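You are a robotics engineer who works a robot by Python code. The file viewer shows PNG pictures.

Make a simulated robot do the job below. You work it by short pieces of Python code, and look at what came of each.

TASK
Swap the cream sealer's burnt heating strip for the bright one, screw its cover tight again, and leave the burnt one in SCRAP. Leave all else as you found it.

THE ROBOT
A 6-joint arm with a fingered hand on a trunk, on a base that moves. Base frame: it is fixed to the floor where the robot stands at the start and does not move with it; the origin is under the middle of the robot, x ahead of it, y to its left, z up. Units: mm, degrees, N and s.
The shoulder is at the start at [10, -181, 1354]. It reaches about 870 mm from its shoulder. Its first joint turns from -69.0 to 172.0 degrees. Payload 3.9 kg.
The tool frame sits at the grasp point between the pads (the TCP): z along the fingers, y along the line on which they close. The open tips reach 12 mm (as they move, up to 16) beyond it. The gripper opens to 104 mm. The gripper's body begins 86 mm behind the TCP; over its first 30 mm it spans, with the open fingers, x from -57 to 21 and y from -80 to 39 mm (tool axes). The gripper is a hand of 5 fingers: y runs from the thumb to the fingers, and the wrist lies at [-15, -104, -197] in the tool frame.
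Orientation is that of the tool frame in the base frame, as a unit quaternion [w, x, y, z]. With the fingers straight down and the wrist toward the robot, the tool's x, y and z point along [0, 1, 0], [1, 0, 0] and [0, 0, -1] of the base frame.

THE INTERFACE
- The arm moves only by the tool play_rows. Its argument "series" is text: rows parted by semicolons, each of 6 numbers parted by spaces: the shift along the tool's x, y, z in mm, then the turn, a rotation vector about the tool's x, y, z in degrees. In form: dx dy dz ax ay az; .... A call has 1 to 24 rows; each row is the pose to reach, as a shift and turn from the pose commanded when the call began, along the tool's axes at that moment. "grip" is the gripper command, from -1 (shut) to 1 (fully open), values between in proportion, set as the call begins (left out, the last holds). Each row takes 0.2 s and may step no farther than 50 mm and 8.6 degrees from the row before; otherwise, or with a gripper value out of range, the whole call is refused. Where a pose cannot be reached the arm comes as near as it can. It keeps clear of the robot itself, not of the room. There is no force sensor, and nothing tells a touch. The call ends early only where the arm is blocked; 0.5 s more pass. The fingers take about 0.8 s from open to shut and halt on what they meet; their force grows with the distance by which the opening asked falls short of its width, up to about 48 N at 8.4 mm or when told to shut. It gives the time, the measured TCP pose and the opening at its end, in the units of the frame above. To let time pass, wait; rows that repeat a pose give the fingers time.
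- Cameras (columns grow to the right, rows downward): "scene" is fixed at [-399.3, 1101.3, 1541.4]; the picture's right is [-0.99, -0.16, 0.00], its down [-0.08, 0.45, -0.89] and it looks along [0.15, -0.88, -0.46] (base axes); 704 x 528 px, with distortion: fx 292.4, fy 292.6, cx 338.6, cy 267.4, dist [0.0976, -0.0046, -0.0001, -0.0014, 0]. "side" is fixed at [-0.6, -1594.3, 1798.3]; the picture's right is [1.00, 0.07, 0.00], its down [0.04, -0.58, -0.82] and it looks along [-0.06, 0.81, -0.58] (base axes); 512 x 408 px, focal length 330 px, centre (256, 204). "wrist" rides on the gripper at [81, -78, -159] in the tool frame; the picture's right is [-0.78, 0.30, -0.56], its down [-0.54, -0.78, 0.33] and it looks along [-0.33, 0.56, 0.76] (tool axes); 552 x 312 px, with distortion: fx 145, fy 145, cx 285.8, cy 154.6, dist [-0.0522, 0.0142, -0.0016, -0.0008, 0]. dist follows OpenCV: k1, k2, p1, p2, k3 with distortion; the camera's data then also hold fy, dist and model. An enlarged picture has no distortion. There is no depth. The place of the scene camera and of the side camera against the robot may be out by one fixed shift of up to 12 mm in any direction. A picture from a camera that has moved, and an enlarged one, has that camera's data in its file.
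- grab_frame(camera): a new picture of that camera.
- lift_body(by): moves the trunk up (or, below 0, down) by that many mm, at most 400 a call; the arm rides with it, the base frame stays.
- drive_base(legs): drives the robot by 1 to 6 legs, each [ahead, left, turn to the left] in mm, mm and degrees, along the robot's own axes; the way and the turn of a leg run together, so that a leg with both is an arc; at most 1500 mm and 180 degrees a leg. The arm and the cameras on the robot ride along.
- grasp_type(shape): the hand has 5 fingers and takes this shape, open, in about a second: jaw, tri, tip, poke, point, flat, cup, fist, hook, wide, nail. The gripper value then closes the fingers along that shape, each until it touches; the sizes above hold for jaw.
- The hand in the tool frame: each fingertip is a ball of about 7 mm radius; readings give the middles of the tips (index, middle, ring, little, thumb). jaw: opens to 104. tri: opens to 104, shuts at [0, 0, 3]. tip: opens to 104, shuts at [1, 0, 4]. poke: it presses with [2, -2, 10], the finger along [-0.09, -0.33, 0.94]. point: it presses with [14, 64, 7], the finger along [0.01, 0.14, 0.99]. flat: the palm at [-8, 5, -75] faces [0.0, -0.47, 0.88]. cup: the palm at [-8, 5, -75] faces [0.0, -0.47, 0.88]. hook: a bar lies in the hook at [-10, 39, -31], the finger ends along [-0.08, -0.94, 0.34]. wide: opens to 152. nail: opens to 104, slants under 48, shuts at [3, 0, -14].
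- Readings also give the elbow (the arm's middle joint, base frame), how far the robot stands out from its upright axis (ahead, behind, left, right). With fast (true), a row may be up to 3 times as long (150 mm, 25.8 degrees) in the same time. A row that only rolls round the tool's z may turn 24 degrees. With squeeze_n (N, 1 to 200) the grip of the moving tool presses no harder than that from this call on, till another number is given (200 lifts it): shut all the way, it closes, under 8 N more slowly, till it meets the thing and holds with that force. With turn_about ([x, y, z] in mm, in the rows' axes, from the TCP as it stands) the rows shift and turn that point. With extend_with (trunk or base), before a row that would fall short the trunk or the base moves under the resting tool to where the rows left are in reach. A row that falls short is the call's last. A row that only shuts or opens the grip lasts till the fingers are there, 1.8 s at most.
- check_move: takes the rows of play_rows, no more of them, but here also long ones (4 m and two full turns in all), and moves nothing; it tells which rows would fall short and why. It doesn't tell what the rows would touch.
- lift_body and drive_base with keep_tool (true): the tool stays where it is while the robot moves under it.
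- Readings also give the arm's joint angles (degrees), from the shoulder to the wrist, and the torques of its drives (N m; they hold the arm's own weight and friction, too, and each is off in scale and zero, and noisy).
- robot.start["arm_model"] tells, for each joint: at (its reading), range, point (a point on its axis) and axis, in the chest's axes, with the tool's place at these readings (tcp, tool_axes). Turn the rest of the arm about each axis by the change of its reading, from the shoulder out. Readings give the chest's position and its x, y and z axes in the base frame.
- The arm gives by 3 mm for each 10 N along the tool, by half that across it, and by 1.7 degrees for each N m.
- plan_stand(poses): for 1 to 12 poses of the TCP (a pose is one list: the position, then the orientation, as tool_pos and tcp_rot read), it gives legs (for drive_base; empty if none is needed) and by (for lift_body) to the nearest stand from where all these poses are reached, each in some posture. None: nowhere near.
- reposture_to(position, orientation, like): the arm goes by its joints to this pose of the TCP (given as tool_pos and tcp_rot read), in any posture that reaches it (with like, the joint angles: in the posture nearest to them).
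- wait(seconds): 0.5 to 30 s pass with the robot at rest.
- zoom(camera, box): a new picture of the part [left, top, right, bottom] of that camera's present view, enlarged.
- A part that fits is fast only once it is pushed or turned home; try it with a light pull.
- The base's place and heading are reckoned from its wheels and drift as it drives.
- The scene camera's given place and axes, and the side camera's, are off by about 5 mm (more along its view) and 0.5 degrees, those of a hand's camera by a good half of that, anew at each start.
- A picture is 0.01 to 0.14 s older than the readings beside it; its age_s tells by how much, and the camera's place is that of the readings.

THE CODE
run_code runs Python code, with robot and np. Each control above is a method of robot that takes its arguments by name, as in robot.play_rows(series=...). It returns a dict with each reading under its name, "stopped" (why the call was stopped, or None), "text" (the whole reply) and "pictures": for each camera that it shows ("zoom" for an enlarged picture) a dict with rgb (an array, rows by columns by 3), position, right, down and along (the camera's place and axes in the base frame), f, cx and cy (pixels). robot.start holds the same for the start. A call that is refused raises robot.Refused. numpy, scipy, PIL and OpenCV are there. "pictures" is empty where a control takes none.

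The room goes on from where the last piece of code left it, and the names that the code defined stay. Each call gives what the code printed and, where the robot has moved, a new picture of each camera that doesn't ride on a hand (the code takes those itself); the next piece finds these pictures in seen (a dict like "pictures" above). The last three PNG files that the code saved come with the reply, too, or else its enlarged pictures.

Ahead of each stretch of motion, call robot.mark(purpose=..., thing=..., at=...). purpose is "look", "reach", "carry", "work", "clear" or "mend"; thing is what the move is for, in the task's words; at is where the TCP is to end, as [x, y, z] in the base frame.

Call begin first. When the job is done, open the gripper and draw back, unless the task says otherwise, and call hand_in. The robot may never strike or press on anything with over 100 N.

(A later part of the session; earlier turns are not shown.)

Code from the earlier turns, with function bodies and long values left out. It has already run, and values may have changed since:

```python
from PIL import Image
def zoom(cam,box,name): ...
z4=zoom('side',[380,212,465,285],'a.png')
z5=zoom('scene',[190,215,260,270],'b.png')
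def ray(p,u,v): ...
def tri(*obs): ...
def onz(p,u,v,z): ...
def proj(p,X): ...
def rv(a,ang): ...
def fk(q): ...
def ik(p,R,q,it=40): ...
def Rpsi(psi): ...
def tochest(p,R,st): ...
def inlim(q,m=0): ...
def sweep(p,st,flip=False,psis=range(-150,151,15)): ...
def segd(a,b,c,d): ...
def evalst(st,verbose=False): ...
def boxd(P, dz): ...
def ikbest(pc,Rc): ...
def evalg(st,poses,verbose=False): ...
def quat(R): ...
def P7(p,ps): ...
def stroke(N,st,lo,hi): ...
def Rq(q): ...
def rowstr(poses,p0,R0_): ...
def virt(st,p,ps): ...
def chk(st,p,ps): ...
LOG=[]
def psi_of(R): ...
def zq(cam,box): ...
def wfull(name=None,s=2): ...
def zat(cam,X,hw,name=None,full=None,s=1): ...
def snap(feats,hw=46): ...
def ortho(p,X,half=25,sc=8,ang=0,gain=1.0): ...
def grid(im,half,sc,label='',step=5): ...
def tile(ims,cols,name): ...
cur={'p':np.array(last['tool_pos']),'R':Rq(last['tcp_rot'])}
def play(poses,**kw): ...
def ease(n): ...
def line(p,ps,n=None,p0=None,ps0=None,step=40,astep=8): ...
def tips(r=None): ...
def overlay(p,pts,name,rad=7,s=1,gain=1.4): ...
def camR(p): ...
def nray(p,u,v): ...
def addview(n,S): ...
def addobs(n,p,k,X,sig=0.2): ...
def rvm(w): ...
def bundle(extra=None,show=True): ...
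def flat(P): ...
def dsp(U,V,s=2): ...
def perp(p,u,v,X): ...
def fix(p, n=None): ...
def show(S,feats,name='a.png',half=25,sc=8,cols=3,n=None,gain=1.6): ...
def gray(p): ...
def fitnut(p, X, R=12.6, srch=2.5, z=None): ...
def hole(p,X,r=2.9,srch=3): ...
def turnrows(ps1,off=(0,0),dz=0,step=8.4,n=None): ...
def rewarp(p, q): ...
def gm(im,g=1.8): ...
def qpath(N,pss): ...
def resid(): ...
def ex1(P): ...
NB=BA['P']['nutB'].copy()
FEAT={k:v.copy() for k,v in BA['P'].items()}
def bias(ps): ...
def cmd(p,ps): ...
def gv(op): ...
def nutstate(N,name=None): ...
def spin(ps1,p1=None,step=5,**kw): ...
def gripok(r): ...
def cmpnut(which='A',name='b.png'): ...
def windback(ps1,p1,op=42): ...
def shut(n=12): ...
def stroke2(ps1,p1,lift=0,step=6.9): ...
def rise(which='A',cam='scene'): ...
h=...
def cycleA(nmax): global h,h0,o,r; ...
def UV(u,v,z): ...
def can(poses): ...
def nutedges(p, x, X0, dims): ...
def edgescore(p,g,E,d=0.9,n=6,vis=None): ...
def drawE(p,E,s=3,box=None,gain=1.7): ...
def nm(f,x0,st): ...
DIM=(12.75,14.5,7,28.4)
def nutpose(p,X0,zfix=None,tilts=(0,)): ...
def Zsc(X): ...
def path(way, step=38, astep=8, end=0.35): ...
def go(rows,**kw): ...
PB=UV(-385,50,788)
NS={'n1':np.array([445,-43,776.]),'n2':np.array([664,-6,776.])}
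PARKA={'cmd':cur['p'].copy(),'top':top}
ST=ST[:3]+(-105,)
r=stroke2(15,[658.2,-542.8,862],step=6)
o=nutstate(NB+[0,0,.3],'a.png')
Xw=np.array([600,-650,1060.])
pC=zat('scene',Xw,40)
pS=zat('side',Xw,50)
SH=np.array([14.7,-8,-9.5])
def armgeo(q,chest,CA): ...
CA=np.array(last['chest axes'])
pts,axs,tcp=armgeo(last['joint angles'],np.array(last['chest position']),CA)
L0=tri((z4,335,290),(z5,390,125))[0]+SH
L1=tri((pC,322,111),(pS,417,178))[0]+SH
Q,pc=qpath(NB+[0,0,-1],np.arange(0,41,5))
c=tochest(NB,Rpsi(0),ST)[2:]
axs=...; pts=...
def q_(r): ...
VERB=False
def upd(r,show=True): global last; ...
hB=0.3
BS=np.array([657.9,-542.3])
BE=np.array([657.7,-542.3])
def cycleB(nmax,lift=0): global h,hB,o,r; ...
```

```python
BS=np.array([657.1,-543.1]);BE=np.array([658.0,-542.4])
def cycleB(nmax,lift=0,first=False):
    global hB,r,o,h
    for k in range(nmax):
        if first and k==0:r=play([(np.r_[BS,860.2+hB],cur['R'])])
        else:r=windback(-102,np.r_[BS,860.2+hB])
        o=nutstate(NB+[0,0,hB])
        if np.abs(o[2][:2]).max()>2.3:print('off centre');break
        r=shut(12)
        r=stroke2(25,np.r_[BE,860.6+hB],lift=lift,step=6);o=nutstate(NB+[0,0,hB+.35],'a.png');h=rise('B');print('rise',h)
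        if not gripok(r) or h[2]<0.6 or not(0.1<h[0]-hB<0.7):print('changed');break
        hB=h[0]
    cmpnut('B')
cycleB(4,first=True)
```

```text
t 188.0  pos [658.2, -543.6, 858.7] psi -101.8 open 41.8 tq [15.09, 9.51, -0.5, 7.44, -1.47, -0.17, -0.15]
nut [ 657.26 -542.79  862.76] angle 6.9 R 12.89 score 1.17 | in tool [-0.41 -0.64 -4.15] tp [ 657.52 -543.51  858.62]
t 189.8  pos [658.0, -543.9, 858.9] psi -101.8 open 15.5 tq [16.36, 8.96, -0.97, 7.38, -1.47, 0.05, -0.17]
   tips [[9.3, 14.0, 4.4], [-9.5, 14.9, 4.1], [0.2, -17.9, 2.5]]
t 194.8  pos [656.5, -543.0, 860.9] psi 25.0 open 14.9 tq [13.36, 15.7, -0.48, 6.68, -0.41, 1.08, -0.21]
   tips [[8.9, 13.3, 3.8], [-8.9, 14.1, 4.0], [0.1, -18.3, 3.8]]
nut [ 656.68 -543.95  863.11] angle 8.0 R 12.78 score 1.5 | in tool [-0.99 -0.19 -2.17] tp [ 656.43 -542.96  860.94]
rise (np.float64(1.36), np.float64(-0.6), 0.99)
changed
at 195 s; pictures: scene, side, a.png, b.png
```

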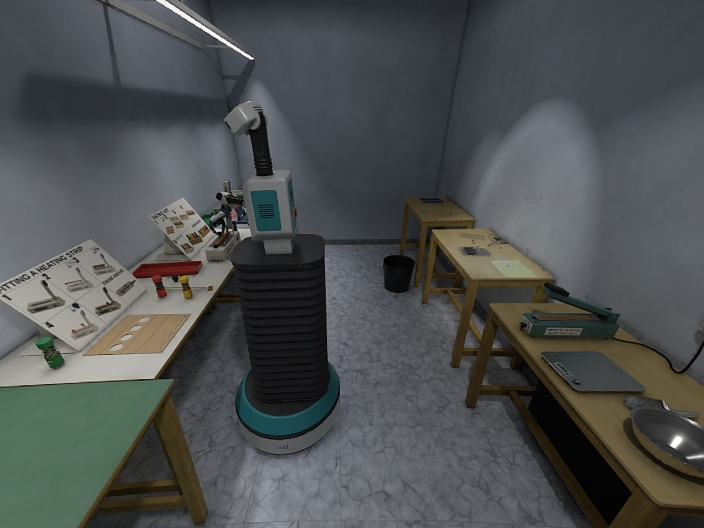

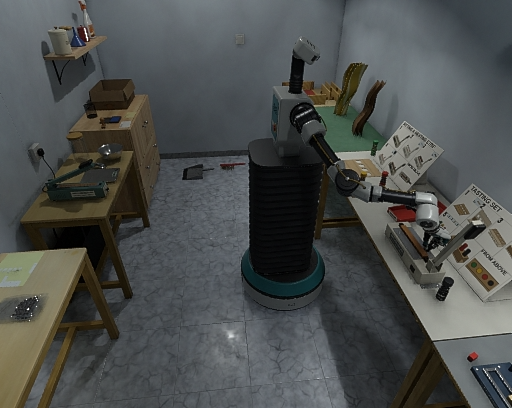

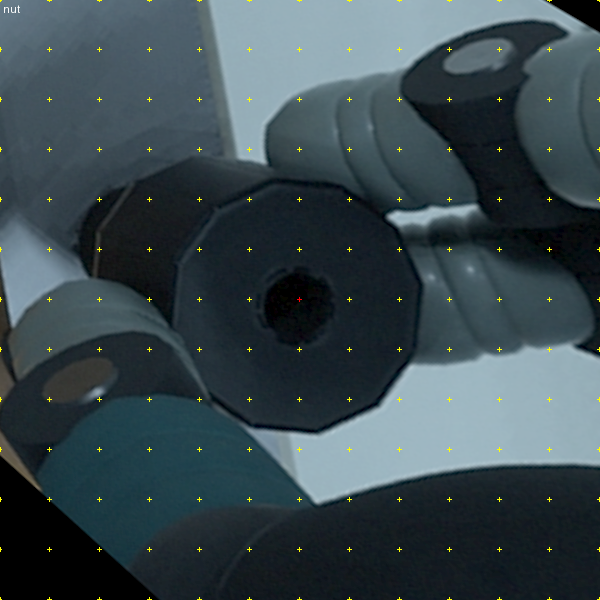

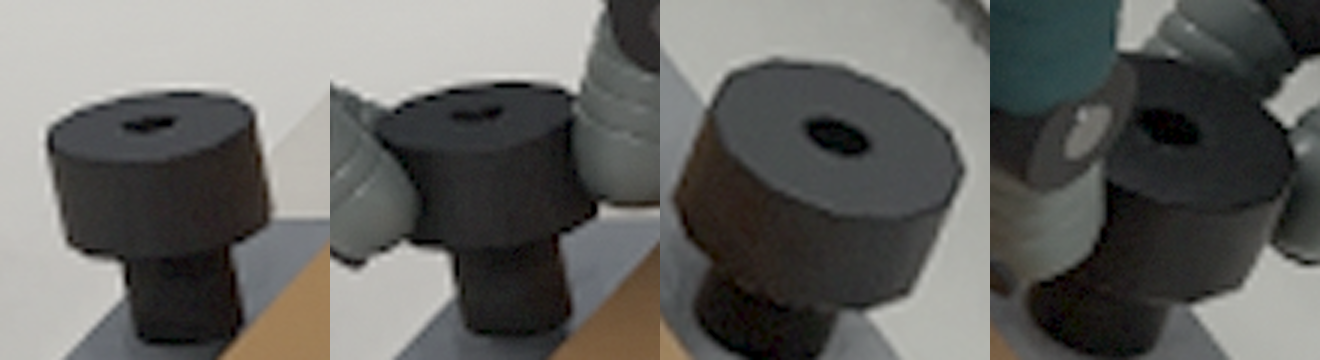

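```python
def gripok(r):
    ft=np.array(r['fingertips']);return r['opening']>12 and abs(ft[4,0]-(ft[0,0]+ft[1,0])/2)<3.5
hB=1.36;BE=np.array([658.3,-542.7]);cycleB(6)
```

```text
t 199.7  pos [656.2, -543.6, 860.4] psi -102.2 open 41.9 tq [15.09, 8.6, -0.28, 7.43, -1.59, -0.07, -0.18]
nut [ 655.99 -544.29  863.17] angle 9.4 R 12.61 score 1.11 | in tool [ 0.47  0.94 -2.7 ] tp [ 655.74 -543.26  860.48]
t 201.5  pos [657.5, -544.1, 862.0] psi -101.9 open 18.3 tq [15.85, 10.16, -0.45, 7.7, -1.71, -0.08, -0.19]
   tips [[8.2, 16.0, 3.6], [-9.2, 15.8, 4.2], [0.5, -17.5, 3.3]]
t 206.5  pos [656.3, -543.2, 861.1] psi 24.9 open 17.5 tq [13.89, 14.75, -0.3, 7.42, -0.4, 1.67, -0.21]
   tips [[9.1, 15.0, 4.1], [-8.0, 15.2, 3.1], [1.0, -18.0, 2.5]]
nut [ 656.55 -543.54  863.52] angle 11.8 R 12.75 score 1.52 | in tool [-0.07  0.3  -1.81] tp [ 656.24 -543.59  861.72]
rise (np.float64(1.46), np.float64(-2.4), 0.97)
changed
at 207 s; pictures: scene, side, a.png, b.png
```

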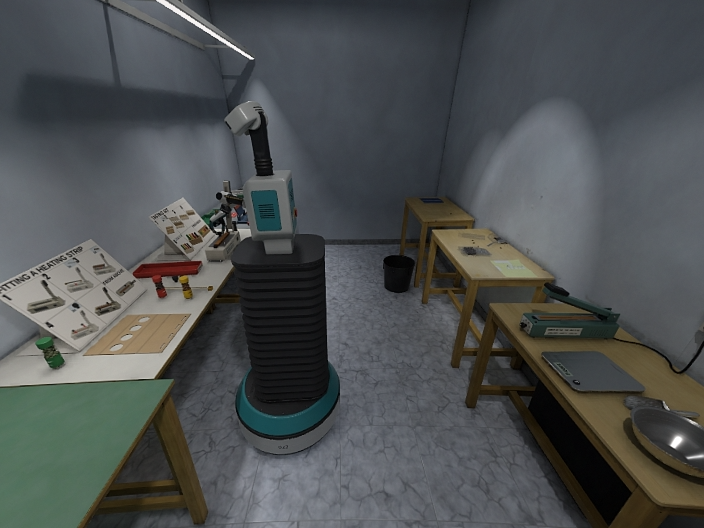

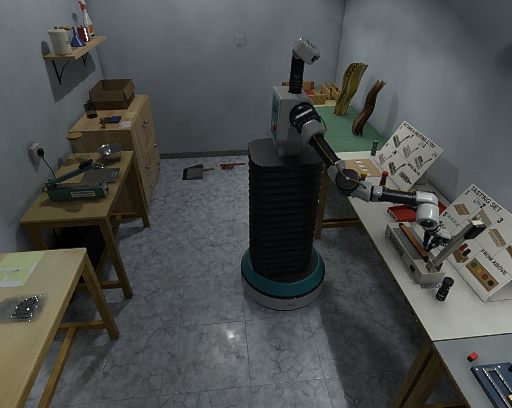

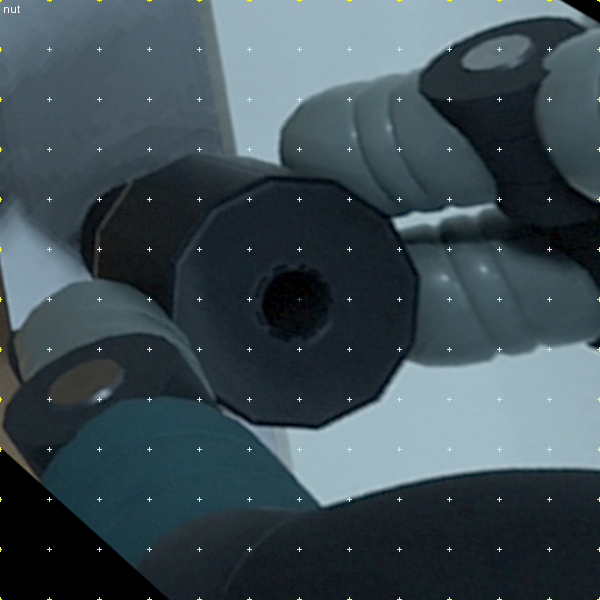

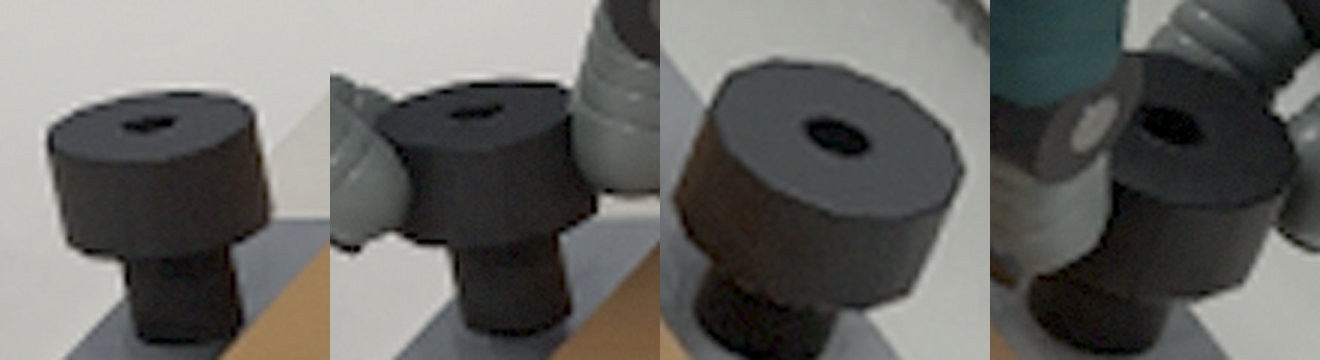

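```python
turnB=599
def cycleB(nmax,lift=0):
    global hB,r,o,h,turnB
    for k in range(nmax):
        hB=turnB/360
        r=windback(-102,np.r_[BS,860.2+hB]);o=nutstate(NB+[0,0,hB]);a0=o[1]
        if np.abs(o[2][:2]).max()>2.3:print('off centre');break
        r=shut(12)
        r=stroke2(25,np.r_[BE,860.6+hB],lift=lift,step=6);o=nutstate(NB+[0,0,hB+.35],'a.png');h=rise('B')
        turnB+=120+(o[1]-a0+15)%30-15;print('rise',h,'turn',turnB)
        if not gripok(r) or h[2]<0.6 or abs(h[0]-turnB/360)>0.8:print('changed');break
    cmpnut('B')
cycleB(5)
```

```text
t 211.5  pos [657.0, -544.2, 861.0] psi -102.2 open 42.8 tq [15.87, 8.47, -0.65, 7.2, -1.56, 0.02, -0.18]
nut [ 655.91 -544.47  863.48] angle 11.0 R 12.71 score 1.08 | in tool [-0.71  0.54 -2.67] tp [ 656.71 -544.1   860.81]
t 213.0  pos [657.3, -543.7, 860.6] psi -102.2 open 21.0 tq [16.52, 8.37, -0.88, 7.61, -1.76, -0.05, -0.08]
   tips [[9.5, 15.5, 4.0], [-9.6, 16.1, 4.1], [-0.4, -17.5, 3.1]]
t 218.0  pos [656.8, -542.7, 861.1] psi 24.9 open 18.8 tq [13.66, 16.6, -0.81, 7.16, -0.73, 1.95, -0.34]
   tips [[8.6, 14.8, 4.0], [-8.9, 14.1, 2.8], [1.7, -18.4, 3.2]]
nut [ 655.96 -542.7   863.83] angle 13.7 R 13.0 score 1.6 | in tool [ 0.29 -0.35 -2.92] tp [ 656.39 -542.81  860.91]
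rise (np.float64(1.93), np.float64(-1.4), 0.98) turn 721.7
t 222.9  pos [656.9, -543.2, 860.9] psi -102.2 open 41.9 tq [16.04, 8.04, -1.15, 7.4, -1.63, 0.06, -0.21]
nut [ 656.36 -543.79  863.82] angle 12.4 R 12.71 score 1.1 | in tool [-0.08  0.41 -2.68] tp [ 656.54 -543.39  861.14]
t 224.5  pos [657.3, -542.6, 861.1] psi -102.0 open 16.5 tq [14.73, 9.0, -0.46, 7.18, -1.65, -0.1, -0.12]
   tips [[9.2, 14.9, 5.0], [-7.6, 16.5, 4.9], [-0.8, -18.1, 2.6]]
t 229.5  pos [657.1, -544.7, 862.8] psi 24.7 open 15.7 tq [12.84, 16.02, -0.46, 6.24, -0.97, 1.69, -0.38]
   tips [[9.5, 13.8, 4.1], [-8.8, 15.0, 3.4], [1.3, -17.9, 2.7]]
nut [ 657.07 -544.02  864.17] angle 11.8 R 12.8 score 1.51 | in tool [ 0.09  0.42 -1.86] tp [ 656.71 -544.27  862.31]
rise (np.float64(2.23), np.float64(-1.6), 0.99) turn 841.1
t 234.3  pos [657.3, -543.9, 862.9] psi -101.9 open 42.5 tq [14.91, 8.57, -0.42, 7.64, -1.6, -0.14, -0.22]
nut [ 655.55 -544.83  864.15] angle 13.3 R 12.72 score 1.09 | in tool [-0.84  1.45 -1.2 ] tp [ 656.68 -543.58  862.96]
t 235.9  pos [657.3, -543.7, 862.4] psi -101.8 open 20.4 tq [15.22, 8.77, -0.59, 7.74, -1.65, -0.01, -0.15]
   tips [[9.4, 16.4, 4.7], [-8.3, 16.0, 3.4], [-0.4, -17.0, 3.7]]
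t 240.9  pos [657.2, -544.2, 863.0] psi 24.8 open 18.5 tq [13.27, 17.06, -0.84, 6.41, -0.67, 1.65, -0.38]
   tips [[8.8, 15.3, 4.4], [-8.2, 14.7, 3.4], [1.4, -17.7, 3.4]]
nut [ 656.97 -544.4   864.5 ] angle 12.8 R 12.81 score 1.51 | in tool [-0.35  0.36 -1.77] tp [ 656.5  -544.23  862.73]
rise (np.float64(2.59), np.float64(-1.6), 0.98) turn 960.6
t 245.7  pos [657.8, -544.3, 863.3] psi -102.4 open 41.3 tq [15.92, 8.6, -0.68, 6.99, -1.61, -0.15, -0.15]
nut [ 655.6  -544.87  864.48] angle 11.3 R 12.71 score 1.12 | in tool [-1.17  1.11 -1.35] tp [ 656.98 -544.02  863.13]
t 247.5  pos [657.8, -543.9, 863.0] psi -101.9 open 17.0 tq [15.89, 9.4, -0.23, 6.7, -1.65, -0.01, -0.12]
   tips [[9.1, 15.4, 4.1], [-9.6, 15.5, 4.4], [-0.6, -17.4, 3.3]]
t 252.5  pos [657.3, -544.2, 863.4] psi 25.2 open 16.5 tq [12.87, 15.25, -0.45, 6.27, -0.75, 1.42, -0.33]
   tips [[9.1, 15.4, 4.1], [-8.7, 15.2, 4.7], [1.0, -18.2, 2.9]]
nut [ 657.51 -543.82  864.83] angle 12.9 R 12.78 score 1.54 | in tool [-0.2   0.27 -1.95] tp [ 657.18 -543.75  862.88]
rise (np.float64(3.0), np.float64(-1.6), 0.99) turn 1082.2
t 257.4  pos [656.4, -543.9, 862.7] psi -102.3 open 42.0 tq [15.58, 8.28, -0.13, 7.44, -1.61, -0.1, -0.15]
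nut [ 655.86 -544.03  864.82] angle 12.3 R 12.65 score 1.13 | in tool [-0.11  0.38 -1.89] tp [ 656.04 -543.67  862.93]
t 259.1  pos [656.6, -544.0, 862.5] psi -102.1 open 17.8 tq [15.99, 8.23, -0.34, 7.77, -1.52, -0.15, -0.26]
   tips [[8.2, 14.5, 3.4], [-9.7, 15.2, 4.2], [-0.3, -17.9, 2.8]]
t 264.1  pos [657.8, -543.9, 863.3] psi 24.7 open 16.5 tq [13.08, 15.82, -0.66, 6.32, -0.78, 1.53, -0.35]
   tips [[8.2, 14.5, 3.4], [-9.0, 14.2, 4.0], [1.4, -19.0, 3.8]]
nut [ 656.7  -543.9   865.17] angle 12.9 R 12.72 score 1.5 | in tool [ 0.16 -0.63 -1.67] tp [ 657.34 -543.76  863.5 ]
rise (np.float64(3.16), np.float64(-2.4), 0.98) turn 1202.8
at 264 s; pictures: scene, side, a.png, b.png
```

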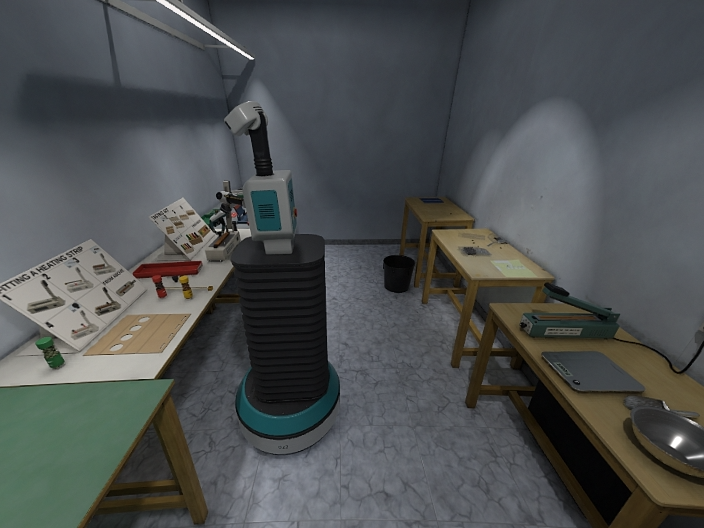

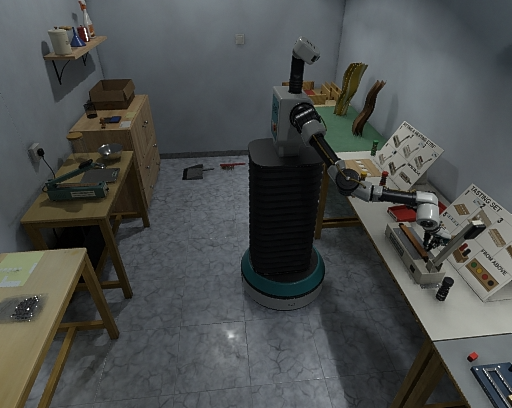

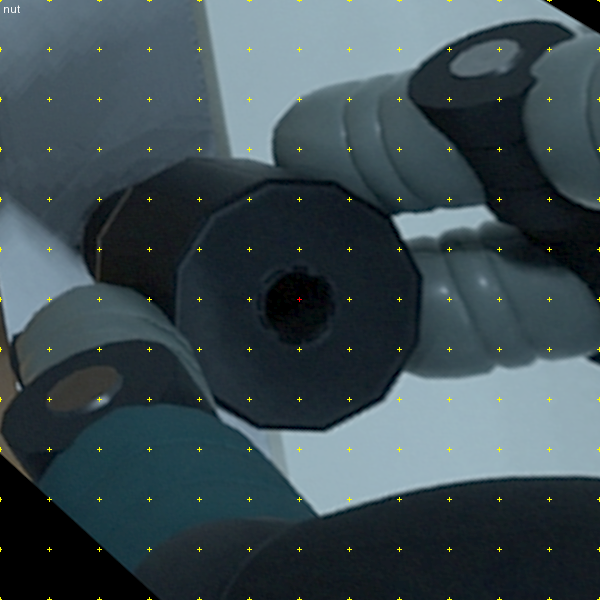

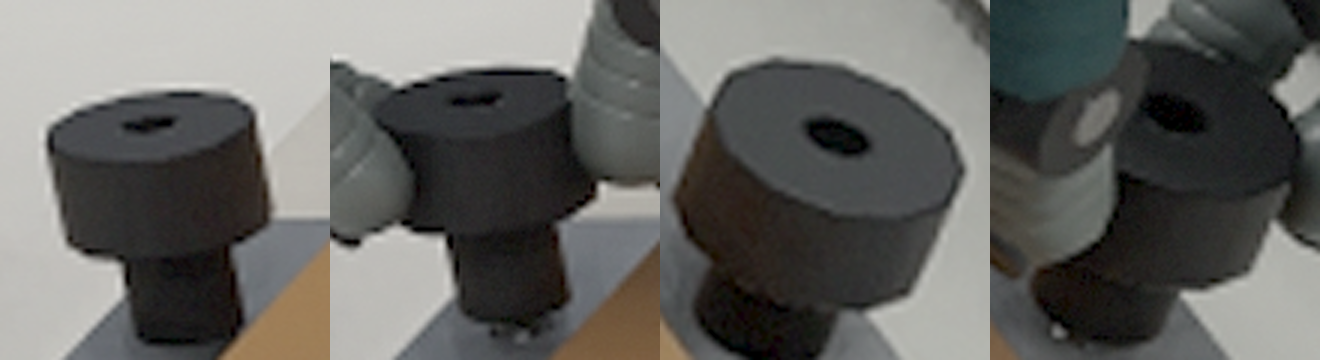

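```python
cycleB(1)
if abs(h[0]-turnB/360)<0.8:cycleB(2,lift=2.5)
```

```text
t 268.9  pos [657.5, -545.9, 863.2] psi -102.1 open 43.5 tq [15.91, 8.3, -0.56, 7.46, -1.65, -0.1, -0.17]
nut [ 656.21 -544.83  865.16] angle 12.9 R 12.66 score 1.13 | in tool [-1.13  0.29 -1.76] tp [ 657.38 -544.76  863.39]
t 270.9  pos [657.2, -546.2, 862.7] psi -101.9 open 20.0 tq [16.18, 8.19, -0.45, 7.62, -1.44, 0.04, -0.21]
   tips [[9.2, 14.7, 3.3], [-9.4, 14.6, 4.2], [-0.2, -19.0, 2.1]]
t 275.9  pos [657.9, -544.4, 862.6] psi 24.9 open 17.5 tq [11.52, 15.18, -0.25, 5.57, -0.85, 0.79, -0.23]
   tips [[10.0, 13.2, 4.3], [-8.2, 13.4, 3.9], [1.2, -18.8, 3.3]]
nut [ 656.16 -543.82  865.51] angle 14.7 R 13.0 score 1.55 | in tool [ 0.61 -1.05 -2.74] tp [ 657.37 -543.91  862.77]
rise (np.float64(3.52), np.float64(-2.3), 0.98) turn 1324.6
t 280.9  pos [656.9, -543.7, 863.6] psi -102.3 open 42.5 tq [16.32, 8.36, -0.62, 7.13, -1.64, -0.02, -0.22]
nut [ 656.11 -544.59  865.49] angle 12.2 R 12.73 score 1.14 | in tool [-0.55  1.52 -1.82] tp [ 656.96 -543.21  863.68]
t 282.6  pos [656.1, -543.9, 862.6] psi -102.2 open 18.8 tq [15.92, 7.12, -0.36, 7.72, -1.35, -0.11, -0.15]
   tips [[8.6, 15.0, 3.8], [-9.3, 15.3, 3.8], [0.5, -18.6, 2.7]]
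t 287.6  pos [656.9, -545.5, 863.3] psi 24.7 open 15.7 tq [13.33, 16.87, -0.73, 6.78, -0.57, 1.15, -0.25]
   tips [[9.4, 13.7, 4.7], [-8.9, 13.7, 5.8], [1.4, -19.5, 3.4]]
nut [ 655.68 -544.57  865.84] angle 12.2 R 12.97 score 1.57 | in tool [ 0.56 -0.78 -1.72] tp [ 656.61 -544.74  864.12]
rise (np.float64(3.93), np.float64(-2.4), 0.99) turn 1444.6
t 292.4  pos [657.1, -544.5, 864.8] psi -102.2 open 42.2 tq [15.69, 8.47, -0.35, 7.36, -1.59, -0.11, -0.11]
nut [ 655.89 -544.71  865.83] angle 11.8 R 12.79 score 1.17 | in tool [-1.45  0.59 -1.45] tp [ 657.44 -544.44  864.39]
t 294.3  pos [658.1, -544.6, 863.1] psi -101.9 open 19.7 tq [15.43, 10.09, -0.87, 7.39, -1.77, -0.24, -0.21]
   tips [[7.9, 14.5, 4.4], [-8.8, 16.0, 3.4], [2.0, -17.7, 3.0]]
t 299.5  pos [656.8, -544.9, 866.3] psi 25.0 open 18.0 tq [11.06, 15.13, -0.39, 6.27, -0.88, 0.85, -0.25]
   tips [[9.3, 14.7, 3.1], [-10.6, 15.9, 3.2], [2.0, -17.7, 3.0]]
nut [ 657.88 -546.41  866.18] angle 14.0 R 13.38 score 1.3 | in tool [-2.04  0.97 -0.06] tp [ 656.14 -544.97  866.13]
rise (np.float64(5.88), np.float64(-5.1), 0.89) turn 1566.8
changed
at 299 s; pictures: scene, side, a.png, b.png
```

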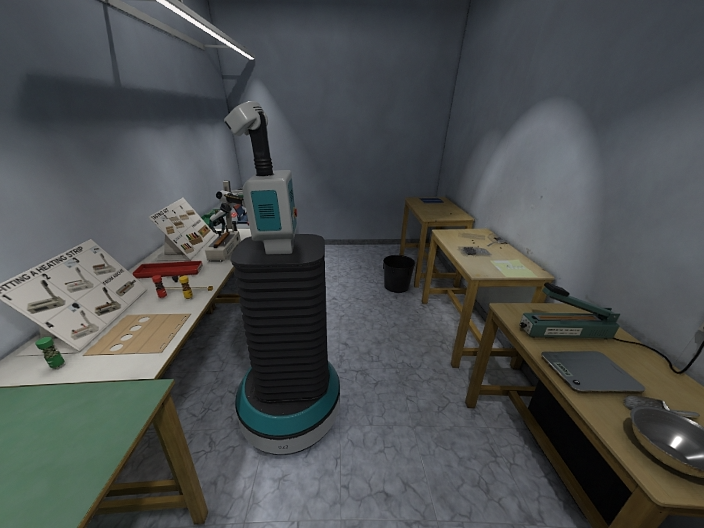

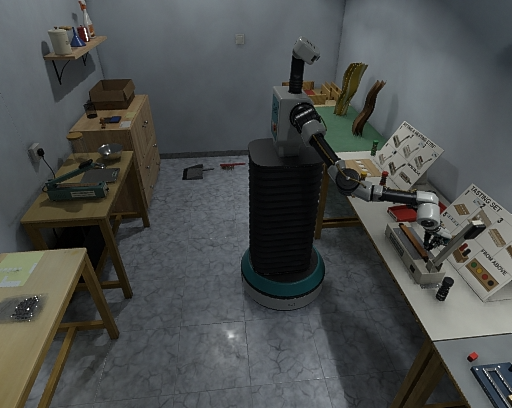

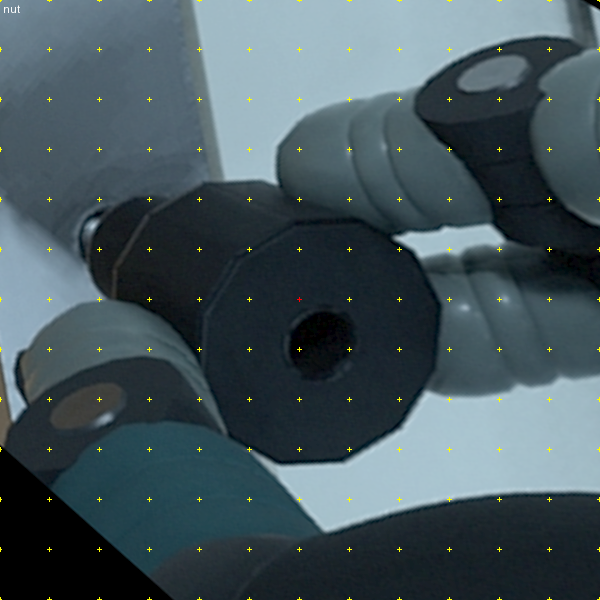

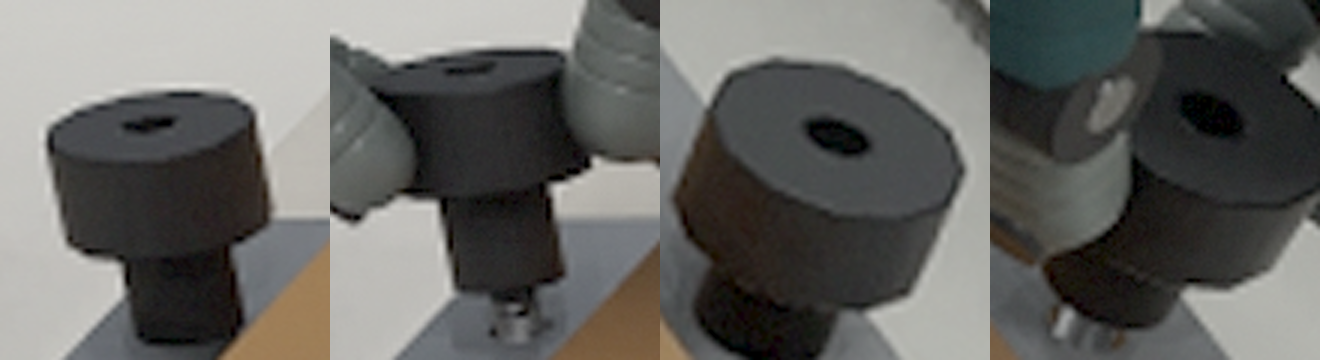

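```python
robot.mark(purpose='carry',thing='far thumb nut',at=[657,-543,893])
p=cur['p'].copy();r=play([(p+[0,0.5,z],cur['R']) for z in(2,6,11,17,23,26)]);print(r['fingertips'])
FEAT['studB']=np.array([656.9,-543.3,846.])
SB=snap({'nut':cur['p'],'studB':FEAT['studB'],'studA':FEAT['studA'],'endA':FEAT['endA'],'plA1':FEAT['plA1'],'plA2':FEAT['plA2']})
def nutpose(p,X0,ts=(-4,0,4)):
    g=gray(p);X,a,R,sc=fitnut(p,X0,srch=3.5);w=X-p['position'];w/=-w[2]
    def xx(y):return np.r_[np.r_[y[0],y[1],0]-w*y[5],y[2],y[3],y[4]]
    c=[nm(lambda y:-edgescore(p,g,nutedges(p,xx(y),X,DIM))+0.002*y[5]**2,[0,0,tx,ty,a,0],[.2,.2,1,1,2,.7]) for tx in ts for ty in ts]
    b=min(c,key=lambda s:s.fun);x=xx(b.x);Rm=rvm(np.radians([x[3],x[4],0]));top=X+x[:3];bot=top-Rm[:,2]*DIM[3]
    print('top',top,'tilt',x[3:5],'bottom',bot,'score',round(b.fun,2),'| tool: top',p['tR'].T@(top-p['tp']),'bottom',p['tR'].T@(bot-p['tp']))
    return top,bot,drawE(p,nutedges(p,x,X,DIM),box=(top-[0,0,10],250))
p=fix(SB['nut']);top,bot,im=nutpose(p,p['tp']+[0,-1,2.5],ts=(-4,0,4,8))
X=NB+[-14,7,18];pC=zat('scene',X,10);pS=zat('side',X,10);tile([im,gm(pC['rgb'],1.6),gm(pS['rgb'],1.6)],3,'b.png')
```

```text
t 301.1  pos [658.8, -545.7, 892.4] psi 25.0 open 18.0 tq [11.43, 15.88, -0.53, 5.77, -0.43, 0.46, -0.19]
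[[9.3, 14.7, 3.1], [-10.6, 15.9, 3.2], [-24.8, -5.5, -65.3], [-36.7, -5.5, -69.9], [2.0, -17.7, 3.0]]
top [ 659.53 -547.41  894.72] tilt [2.04 1.56] bottom [ 658.76 -546.4   866.35] score -1.56 | tool: top [-2.23  0.38 -2.57] bottom [-1.19  0.12 25.81]
at 301 s; pictures: scene, side
```

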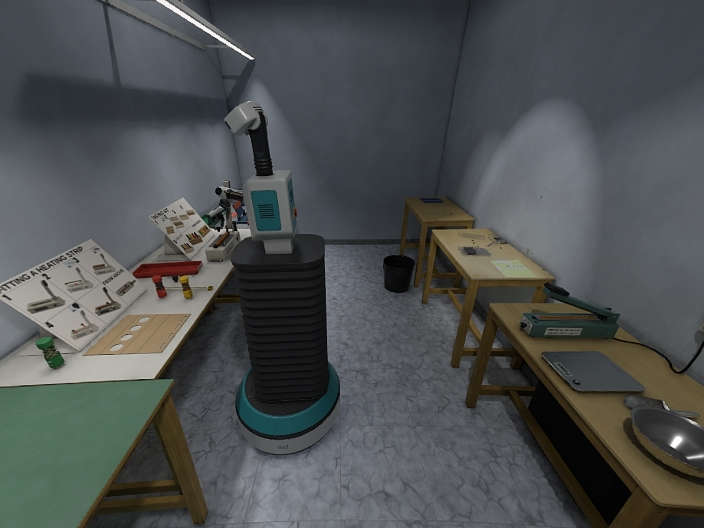

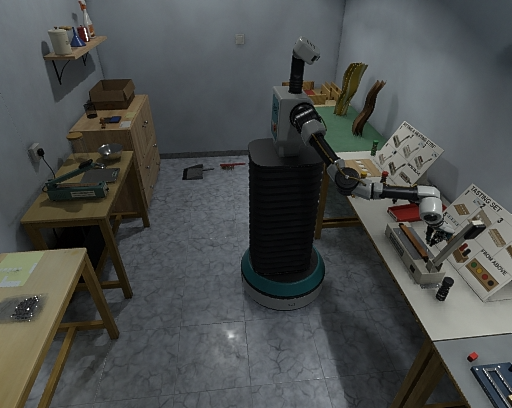

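```python
def rates(rows):
    q=np.array(last['joint angles']);out=[]
    for p,R in rows:
        pc,Rc,c,Rb=tochest(p,R,(ST[0]+10,ST[1]+2,ST[2],ST[3]));q1,ok=ik(pc,Rc,q);out.append((round(np.abs(q1-q).max()),ok));q=q1
    return max(o[0] for o in out),all(o[1] for o in out),q.round(0)
robot.mark(purpose='carry',thing='far thumb nut, to a free spot on the bench',at=PB.tolist())
rows=path([(np.array([650,-400,892]),38),(np.array([612,-190,868]),58),(PB+[0,0,35],62),(PB+[0,0,5],62)])
rows+=[(PB+[0,0,z],Rpsi(62)) for z in(1,-1.2)];print(len(rows),rates(rows))
r=go(rows);print(r['fingertips'])
SP=snap({'nut':cur['p'],'nutA':PARKA['top']});p=fix(SP['nut']);top,bot,im=nutpose(p,p['tp']+[0,0,2.8])
print(fitnut(fix(SP['nutA']),PARKA['top']))
X=PB+[-14,7,-5];pC2=zat('scene',X,16);pS2=zat('side',X,16);tile([gm(pC2['rgb'],1.4),gm(pS2['rgb'],1.4)],2,'b.png')
SN3=snap(NS)
for k in NS:
    if k in SN3:print(hole(fix(SN3[k]),NS[k]))
```

```text
17 (8, True, array([ 13.,   7.,   0.,  97.,  35., -84., -45.]))
t 305.6  pos [596.6, -102.7, 786.3] psi 61.6 open 18.9 tq [13.3, 1.07, -0.48, 8.41, -0.41, 0.61, -0.18]
[[9.3, 13.3, 4.4], [-10.0, 16.3, 3.8], [-24.8, -5.5, -65.3], [-36.7, -5.5, -69.9], [0.8, -17.8, 3.4]]
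top [ 598.43 -103.95  789.24] tilt [1.75 2.91] bottom [ 596.99 -103.09  760.89] score -1.22 | tool: top [-2.95  0.1  -2.87] bottom [-1.36  0.04 25.49]
(array([654.02, -90.49, 788.61]), np.float64(15.7), np.float64(12.57), np.float64(0.76))
(array([445.41, -45.9 , 776.  ]), np.float64(2.91), np.float64(2.58))
(array([662.44,  -7.19, 776.  ]), np.float64(2.62), np.float64(1.82))
at 306 s; pictures: scene, side, b.png
```

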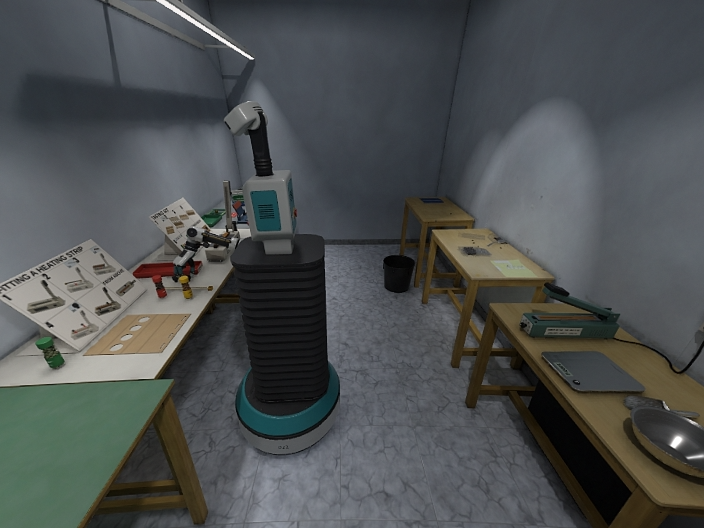

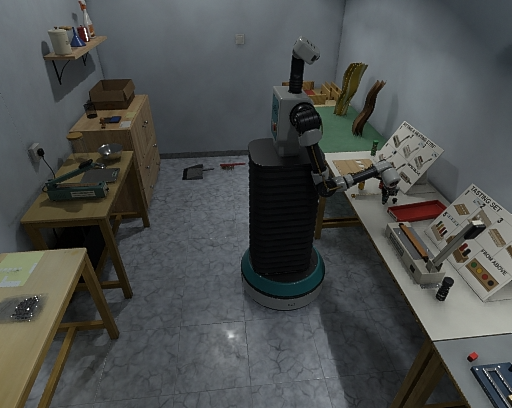

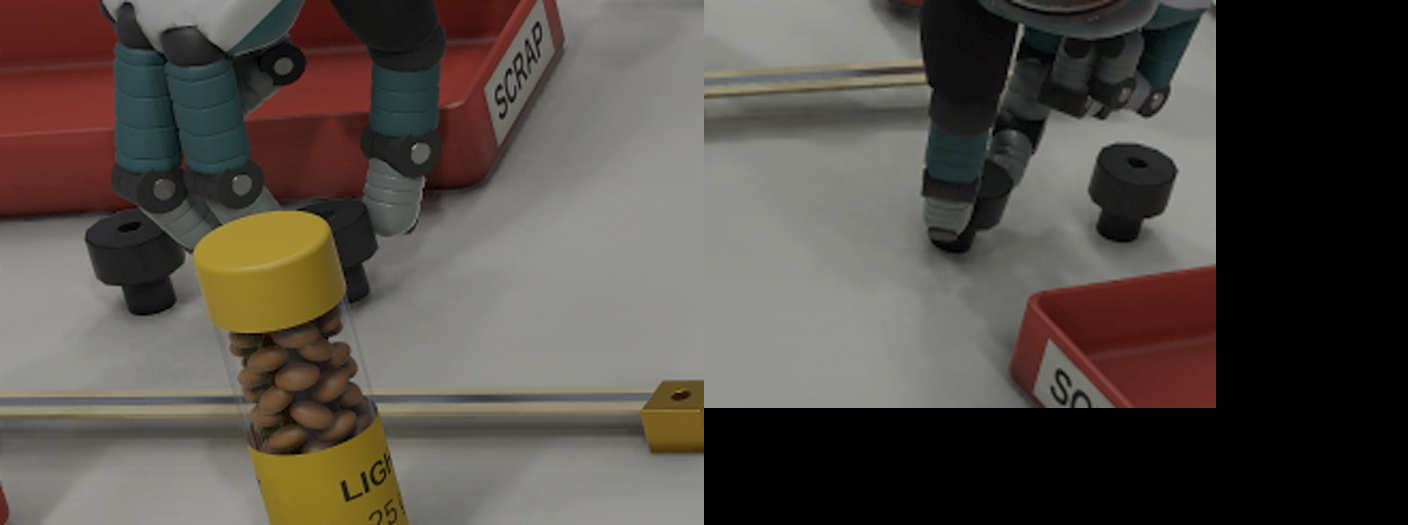

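```python
a_=tri((pC2,149,305),(pS2,415,229))[0];b_=tri((pC2,343,291),(pS2,248,240))[0];print(a_,b_)
dz=float(np.clip(b_[2]-a_[2],0,3))+0.7
r=play([(cur['p']-[0,0,dz],cur['R'])])
robot.mark(purpose='clear',thing='far thumb nut',at=(cur['p']+[0,0,30]).tolist())
r=play([(cur['p'].copy(),cur['R'])],grip=gv(42))
SP=snap({'nut':cur['p']});p=fix(SP['nut']);top,bot,im=nutpose(p,p['tp']+[1,-1,3.5],ts=(-3,0,3));tile([im],1,'a.png')
PARKB={'cmd':cur['p'].copy(),'top':top}
```

```text
[642.46 -81.97 768.54] [583.54 -95.69 771.08]
t 306.3  pos [595.8, -101.5, 785.8] psi 61.8 open 19.1 tq [10.57, 1.73, -0.48, 7.64, -0.52, 0.44, -0.22]
t 307.9  pos [597.1, -103.4, 783.6] psi 61.8 open 43.0 tq [12.57, 1.1, -0.29, 8.65, -0.36, 0.49, -0.17]
top [ 598.   -104.05  788.47] tilt [-0.55 -0.15] bottom [ 598.08 -104.32  760.07] score -1.46 | tool: top [-2.03 -0.13 -4.79] bottom [-2.28 -0.44 23.61]
at 308 s; pictures: scene, side, a.png
```

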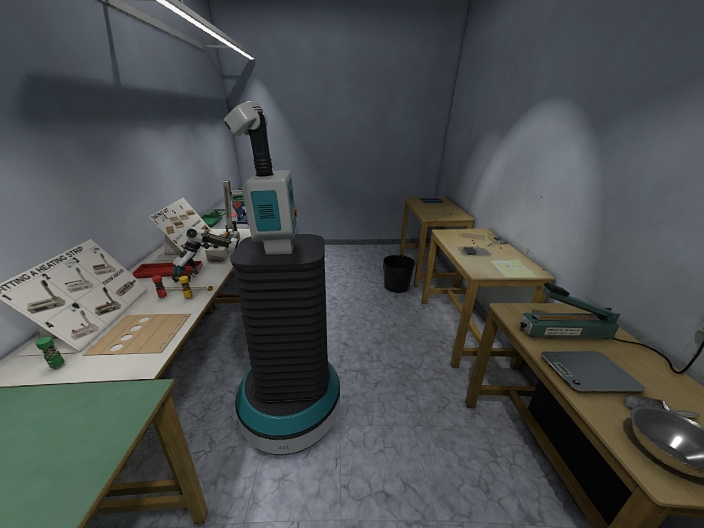

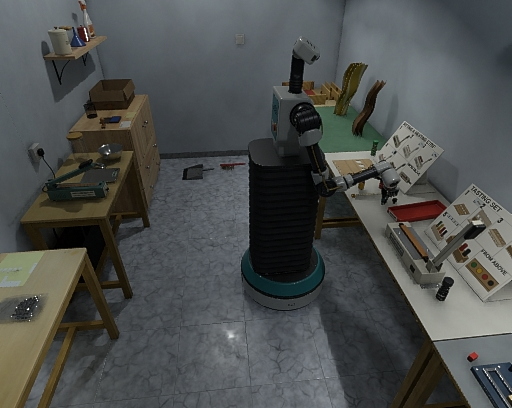

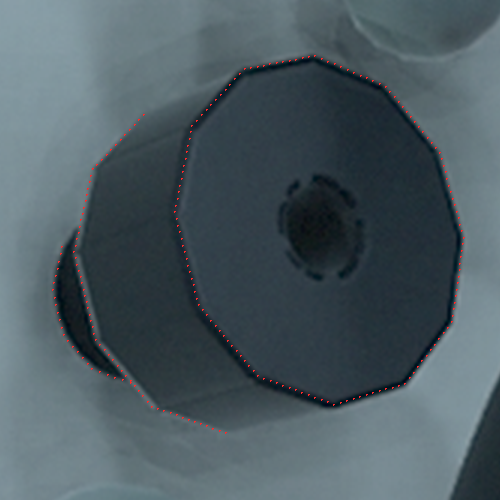

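```python
PS=10.15;U3=np.array([np.sin(np.radians(PS)),-np.cos(np.radians(PS)),0]);V3=np.array([-U3[1],U3[0],0]);C0=np.array([613.8,-489.9,0])
robot.mark(purpose='reach',thing='cover of the sealer',at=UV(0,0,846).tolist())
rows=path([(cur['p']+[0,0,30],60),(np.array([600,-230,868]),42),(np.array([612,-430,882]),15),(UV(0,0,868),PS)]);print(len(rows),rates(rows))
r=go(rows,grip=gv(46))
F3={k:FEAT[k] for k in('studA','studB','endA','endB','plA1','plA2')};F3['mid']=UV(0,0,846.6)
S8=snap(F3);show(S8,F3,cols=4,half=22)
print(fix(S8['full'])['tp'],cur['p'],hole(fix(S8['endA']),FEAT['endA']))
```

```text
14 (8, True, array([-15.,  73.,   0.,  91.,  70., -38.,   4.]))
t 311.2  pos [613.4, -494.0, 868.2] psi 10.0 open 45.8 tq [6.87, 15.66, -0.26, 3.22, -0.97, 0.84, -0.11]
[ 613.15 -493.35  868.27] [ 613.8 -489.9  868. ] (array([ 593.31, -380.16,  844.72]), np.float64(2.96), np.float64(1.78))
at 311 s; pictures: scene, side, a.png
```

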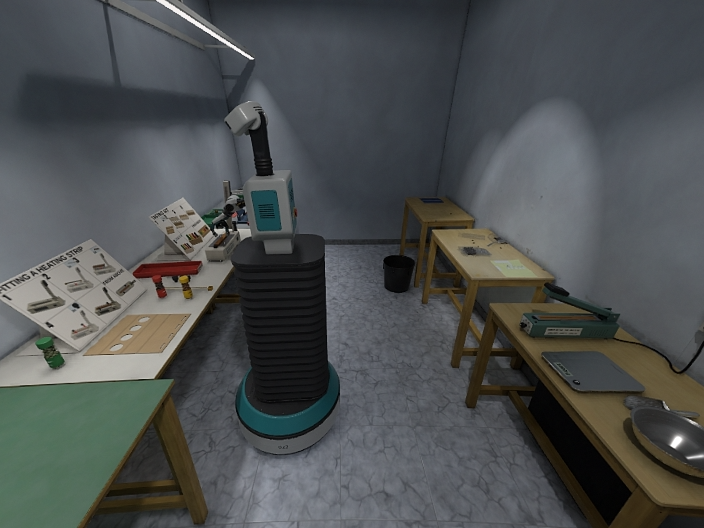

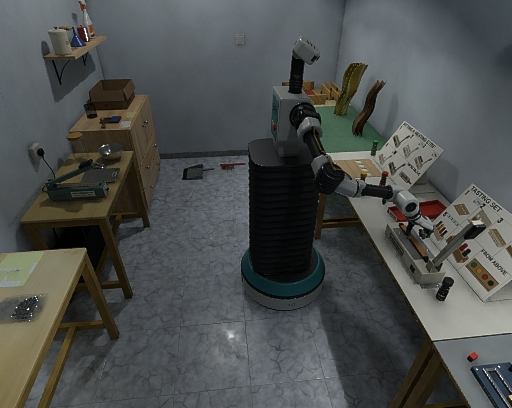

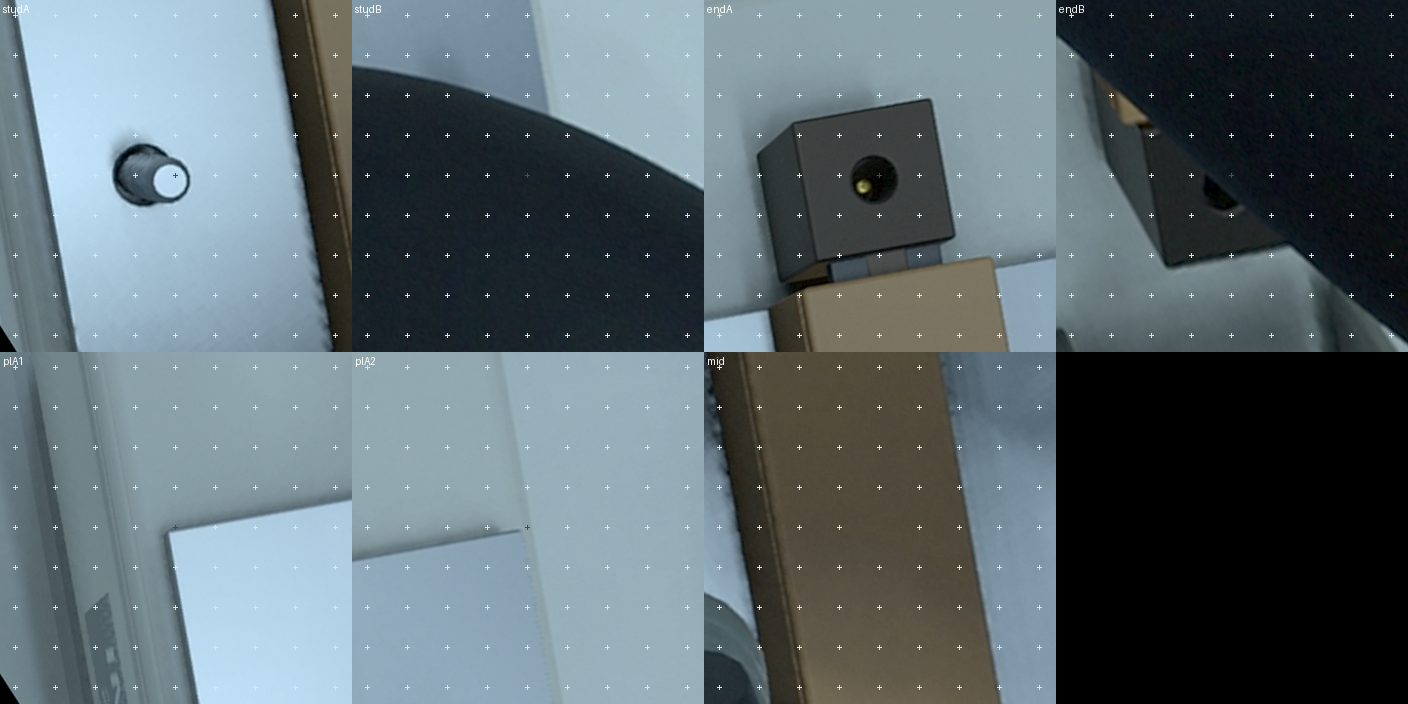

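```python
r=play([(UV(0,0,z),Rpsi(PS)) for z in(860,852,847.6)])
S9=snap(F3);p=fix(S9['endA']);e=hole(p,FEAT['endA'])[0]-FEAT['endA'];print('endA offset',e,'tp',p['tp'],'uv',(p['tp']-e-C0)@U3,(p['tp']-e-C0)@V3)
X=UV(0,0,842)-SH;pC=zat('scene',X,12);pS=zat('side',X,14);tile([gm(pC['rgb'],1.4),gm(pS['rgb'],1.4)],2,'b.png')
```

```text
t 312.2  pos [613.2, -491.9, 847.6] psi 10.0 open 45.8 tq [7.76, 15.16, -0.74, 3.36, -1.1, 0.71, -0.2]
endA offset [-0.27 -0.21  0.  ] tp [ 613.16 -491.63  847.49] uv 1.4338150678582595 -0.6294115489276005
at 312 s; pictures: scene, side, b.png
```

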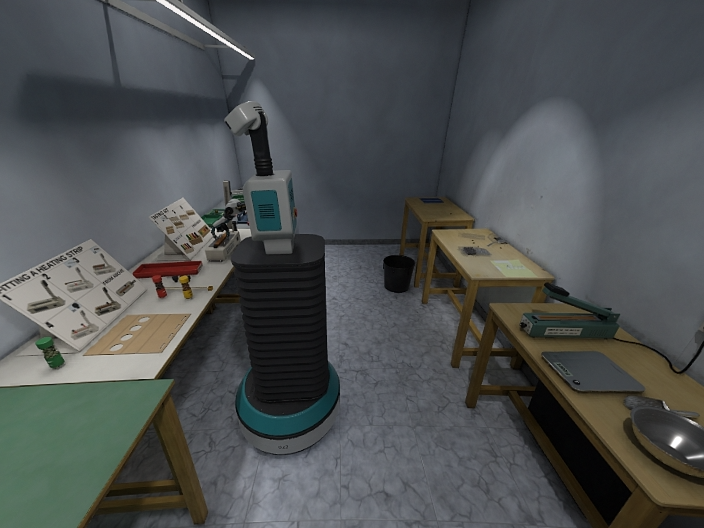

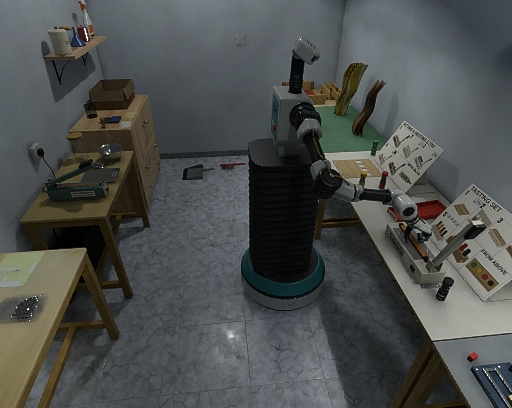

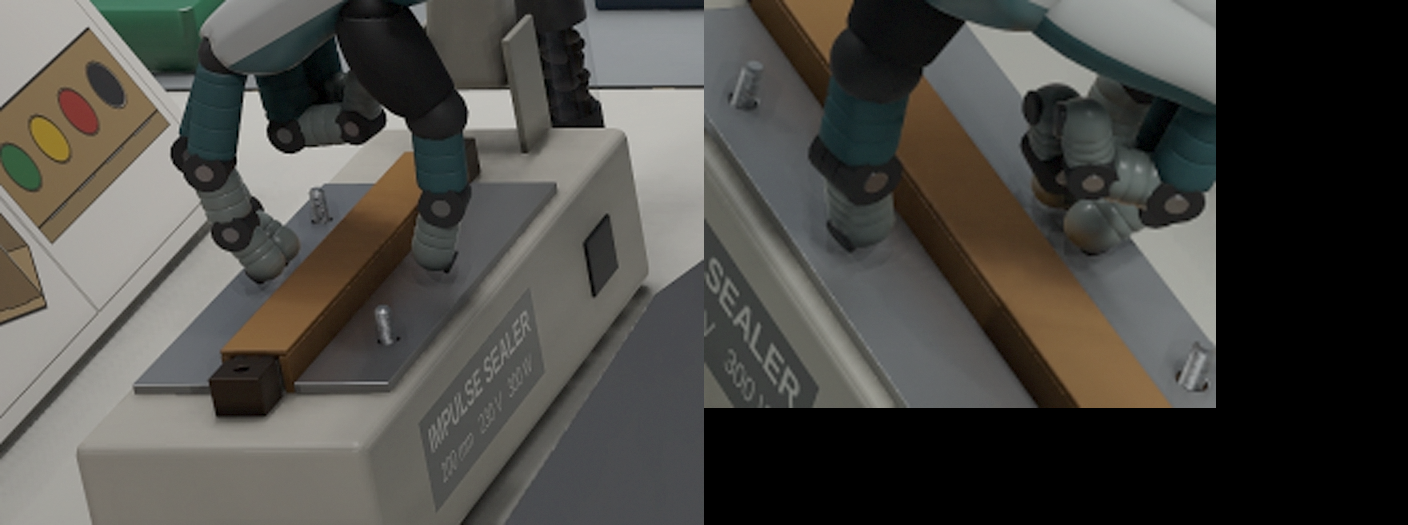

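```python
r=play([(UV(-0.8,0.5,846.2),Rpsi(PS))]);r=shut(18)
SG=snap(F3);COVG={'cmd':cur['p'].copy(),'S':SG}
robot.mark(purpose='carry',thing='cover of the sealer',at=UV(0,0,876).tolist())
p0=cur['p'].copy();r=play([(p0+[0,0,z],cur['R']) for z in(1.5,4,8,13,19,25,29)]);print(r['fingertips'])
SL=snap({k:np.array(F3[k])+([0,0,29] if k in('plA1','plA2','mid') else 0) for k in F3})
Image.fromarray(SL['full']['rgb']).resize((1104,624),Image.LANCZOS).save('a.png')
X=UV(0,0,852)-SH;pC=zat('scene',X,16);pS=zat('side',X,24);tile([gm(pC['rgb'],1.4),gm(pS['rgb'],1.4)],2,'b.png')
```

```text
t 312.9  pos [613.6, -492.2, 845.8] psi 10.0 open 45.8 tq [7.22, 15.72, -0.4, 3.49, -0.88, 0.82, -0.14]
t 314.3  pos [613.6, -491.9, 847.1] psi 10.0 open 20.7 tq [7.33, 15.25, -0.46, 3.6, -0.83, 0.67, -0.2]
   tips [[9.6, 17.7, 3.6], [-8.9, 16.6, 4.1], [0.0, -18.6, 2.6]]
t 316.1  pos [614.3, -491.1, 873.7] psi 10.0 open 18.4 tq [7.8, 16.43, -0.66, 2.7, -1.01, 0.98, -0.18]
[[7.9, 16.1, 3.9], [-7.4, 16.5, 2.3], [-25.0, -5.6, -65.1], [-37.0, -6.3, -70.1], [-0.4, -17.9, 3.5]]
at 316 s; pictures: scene, side, a.png, b.png
```

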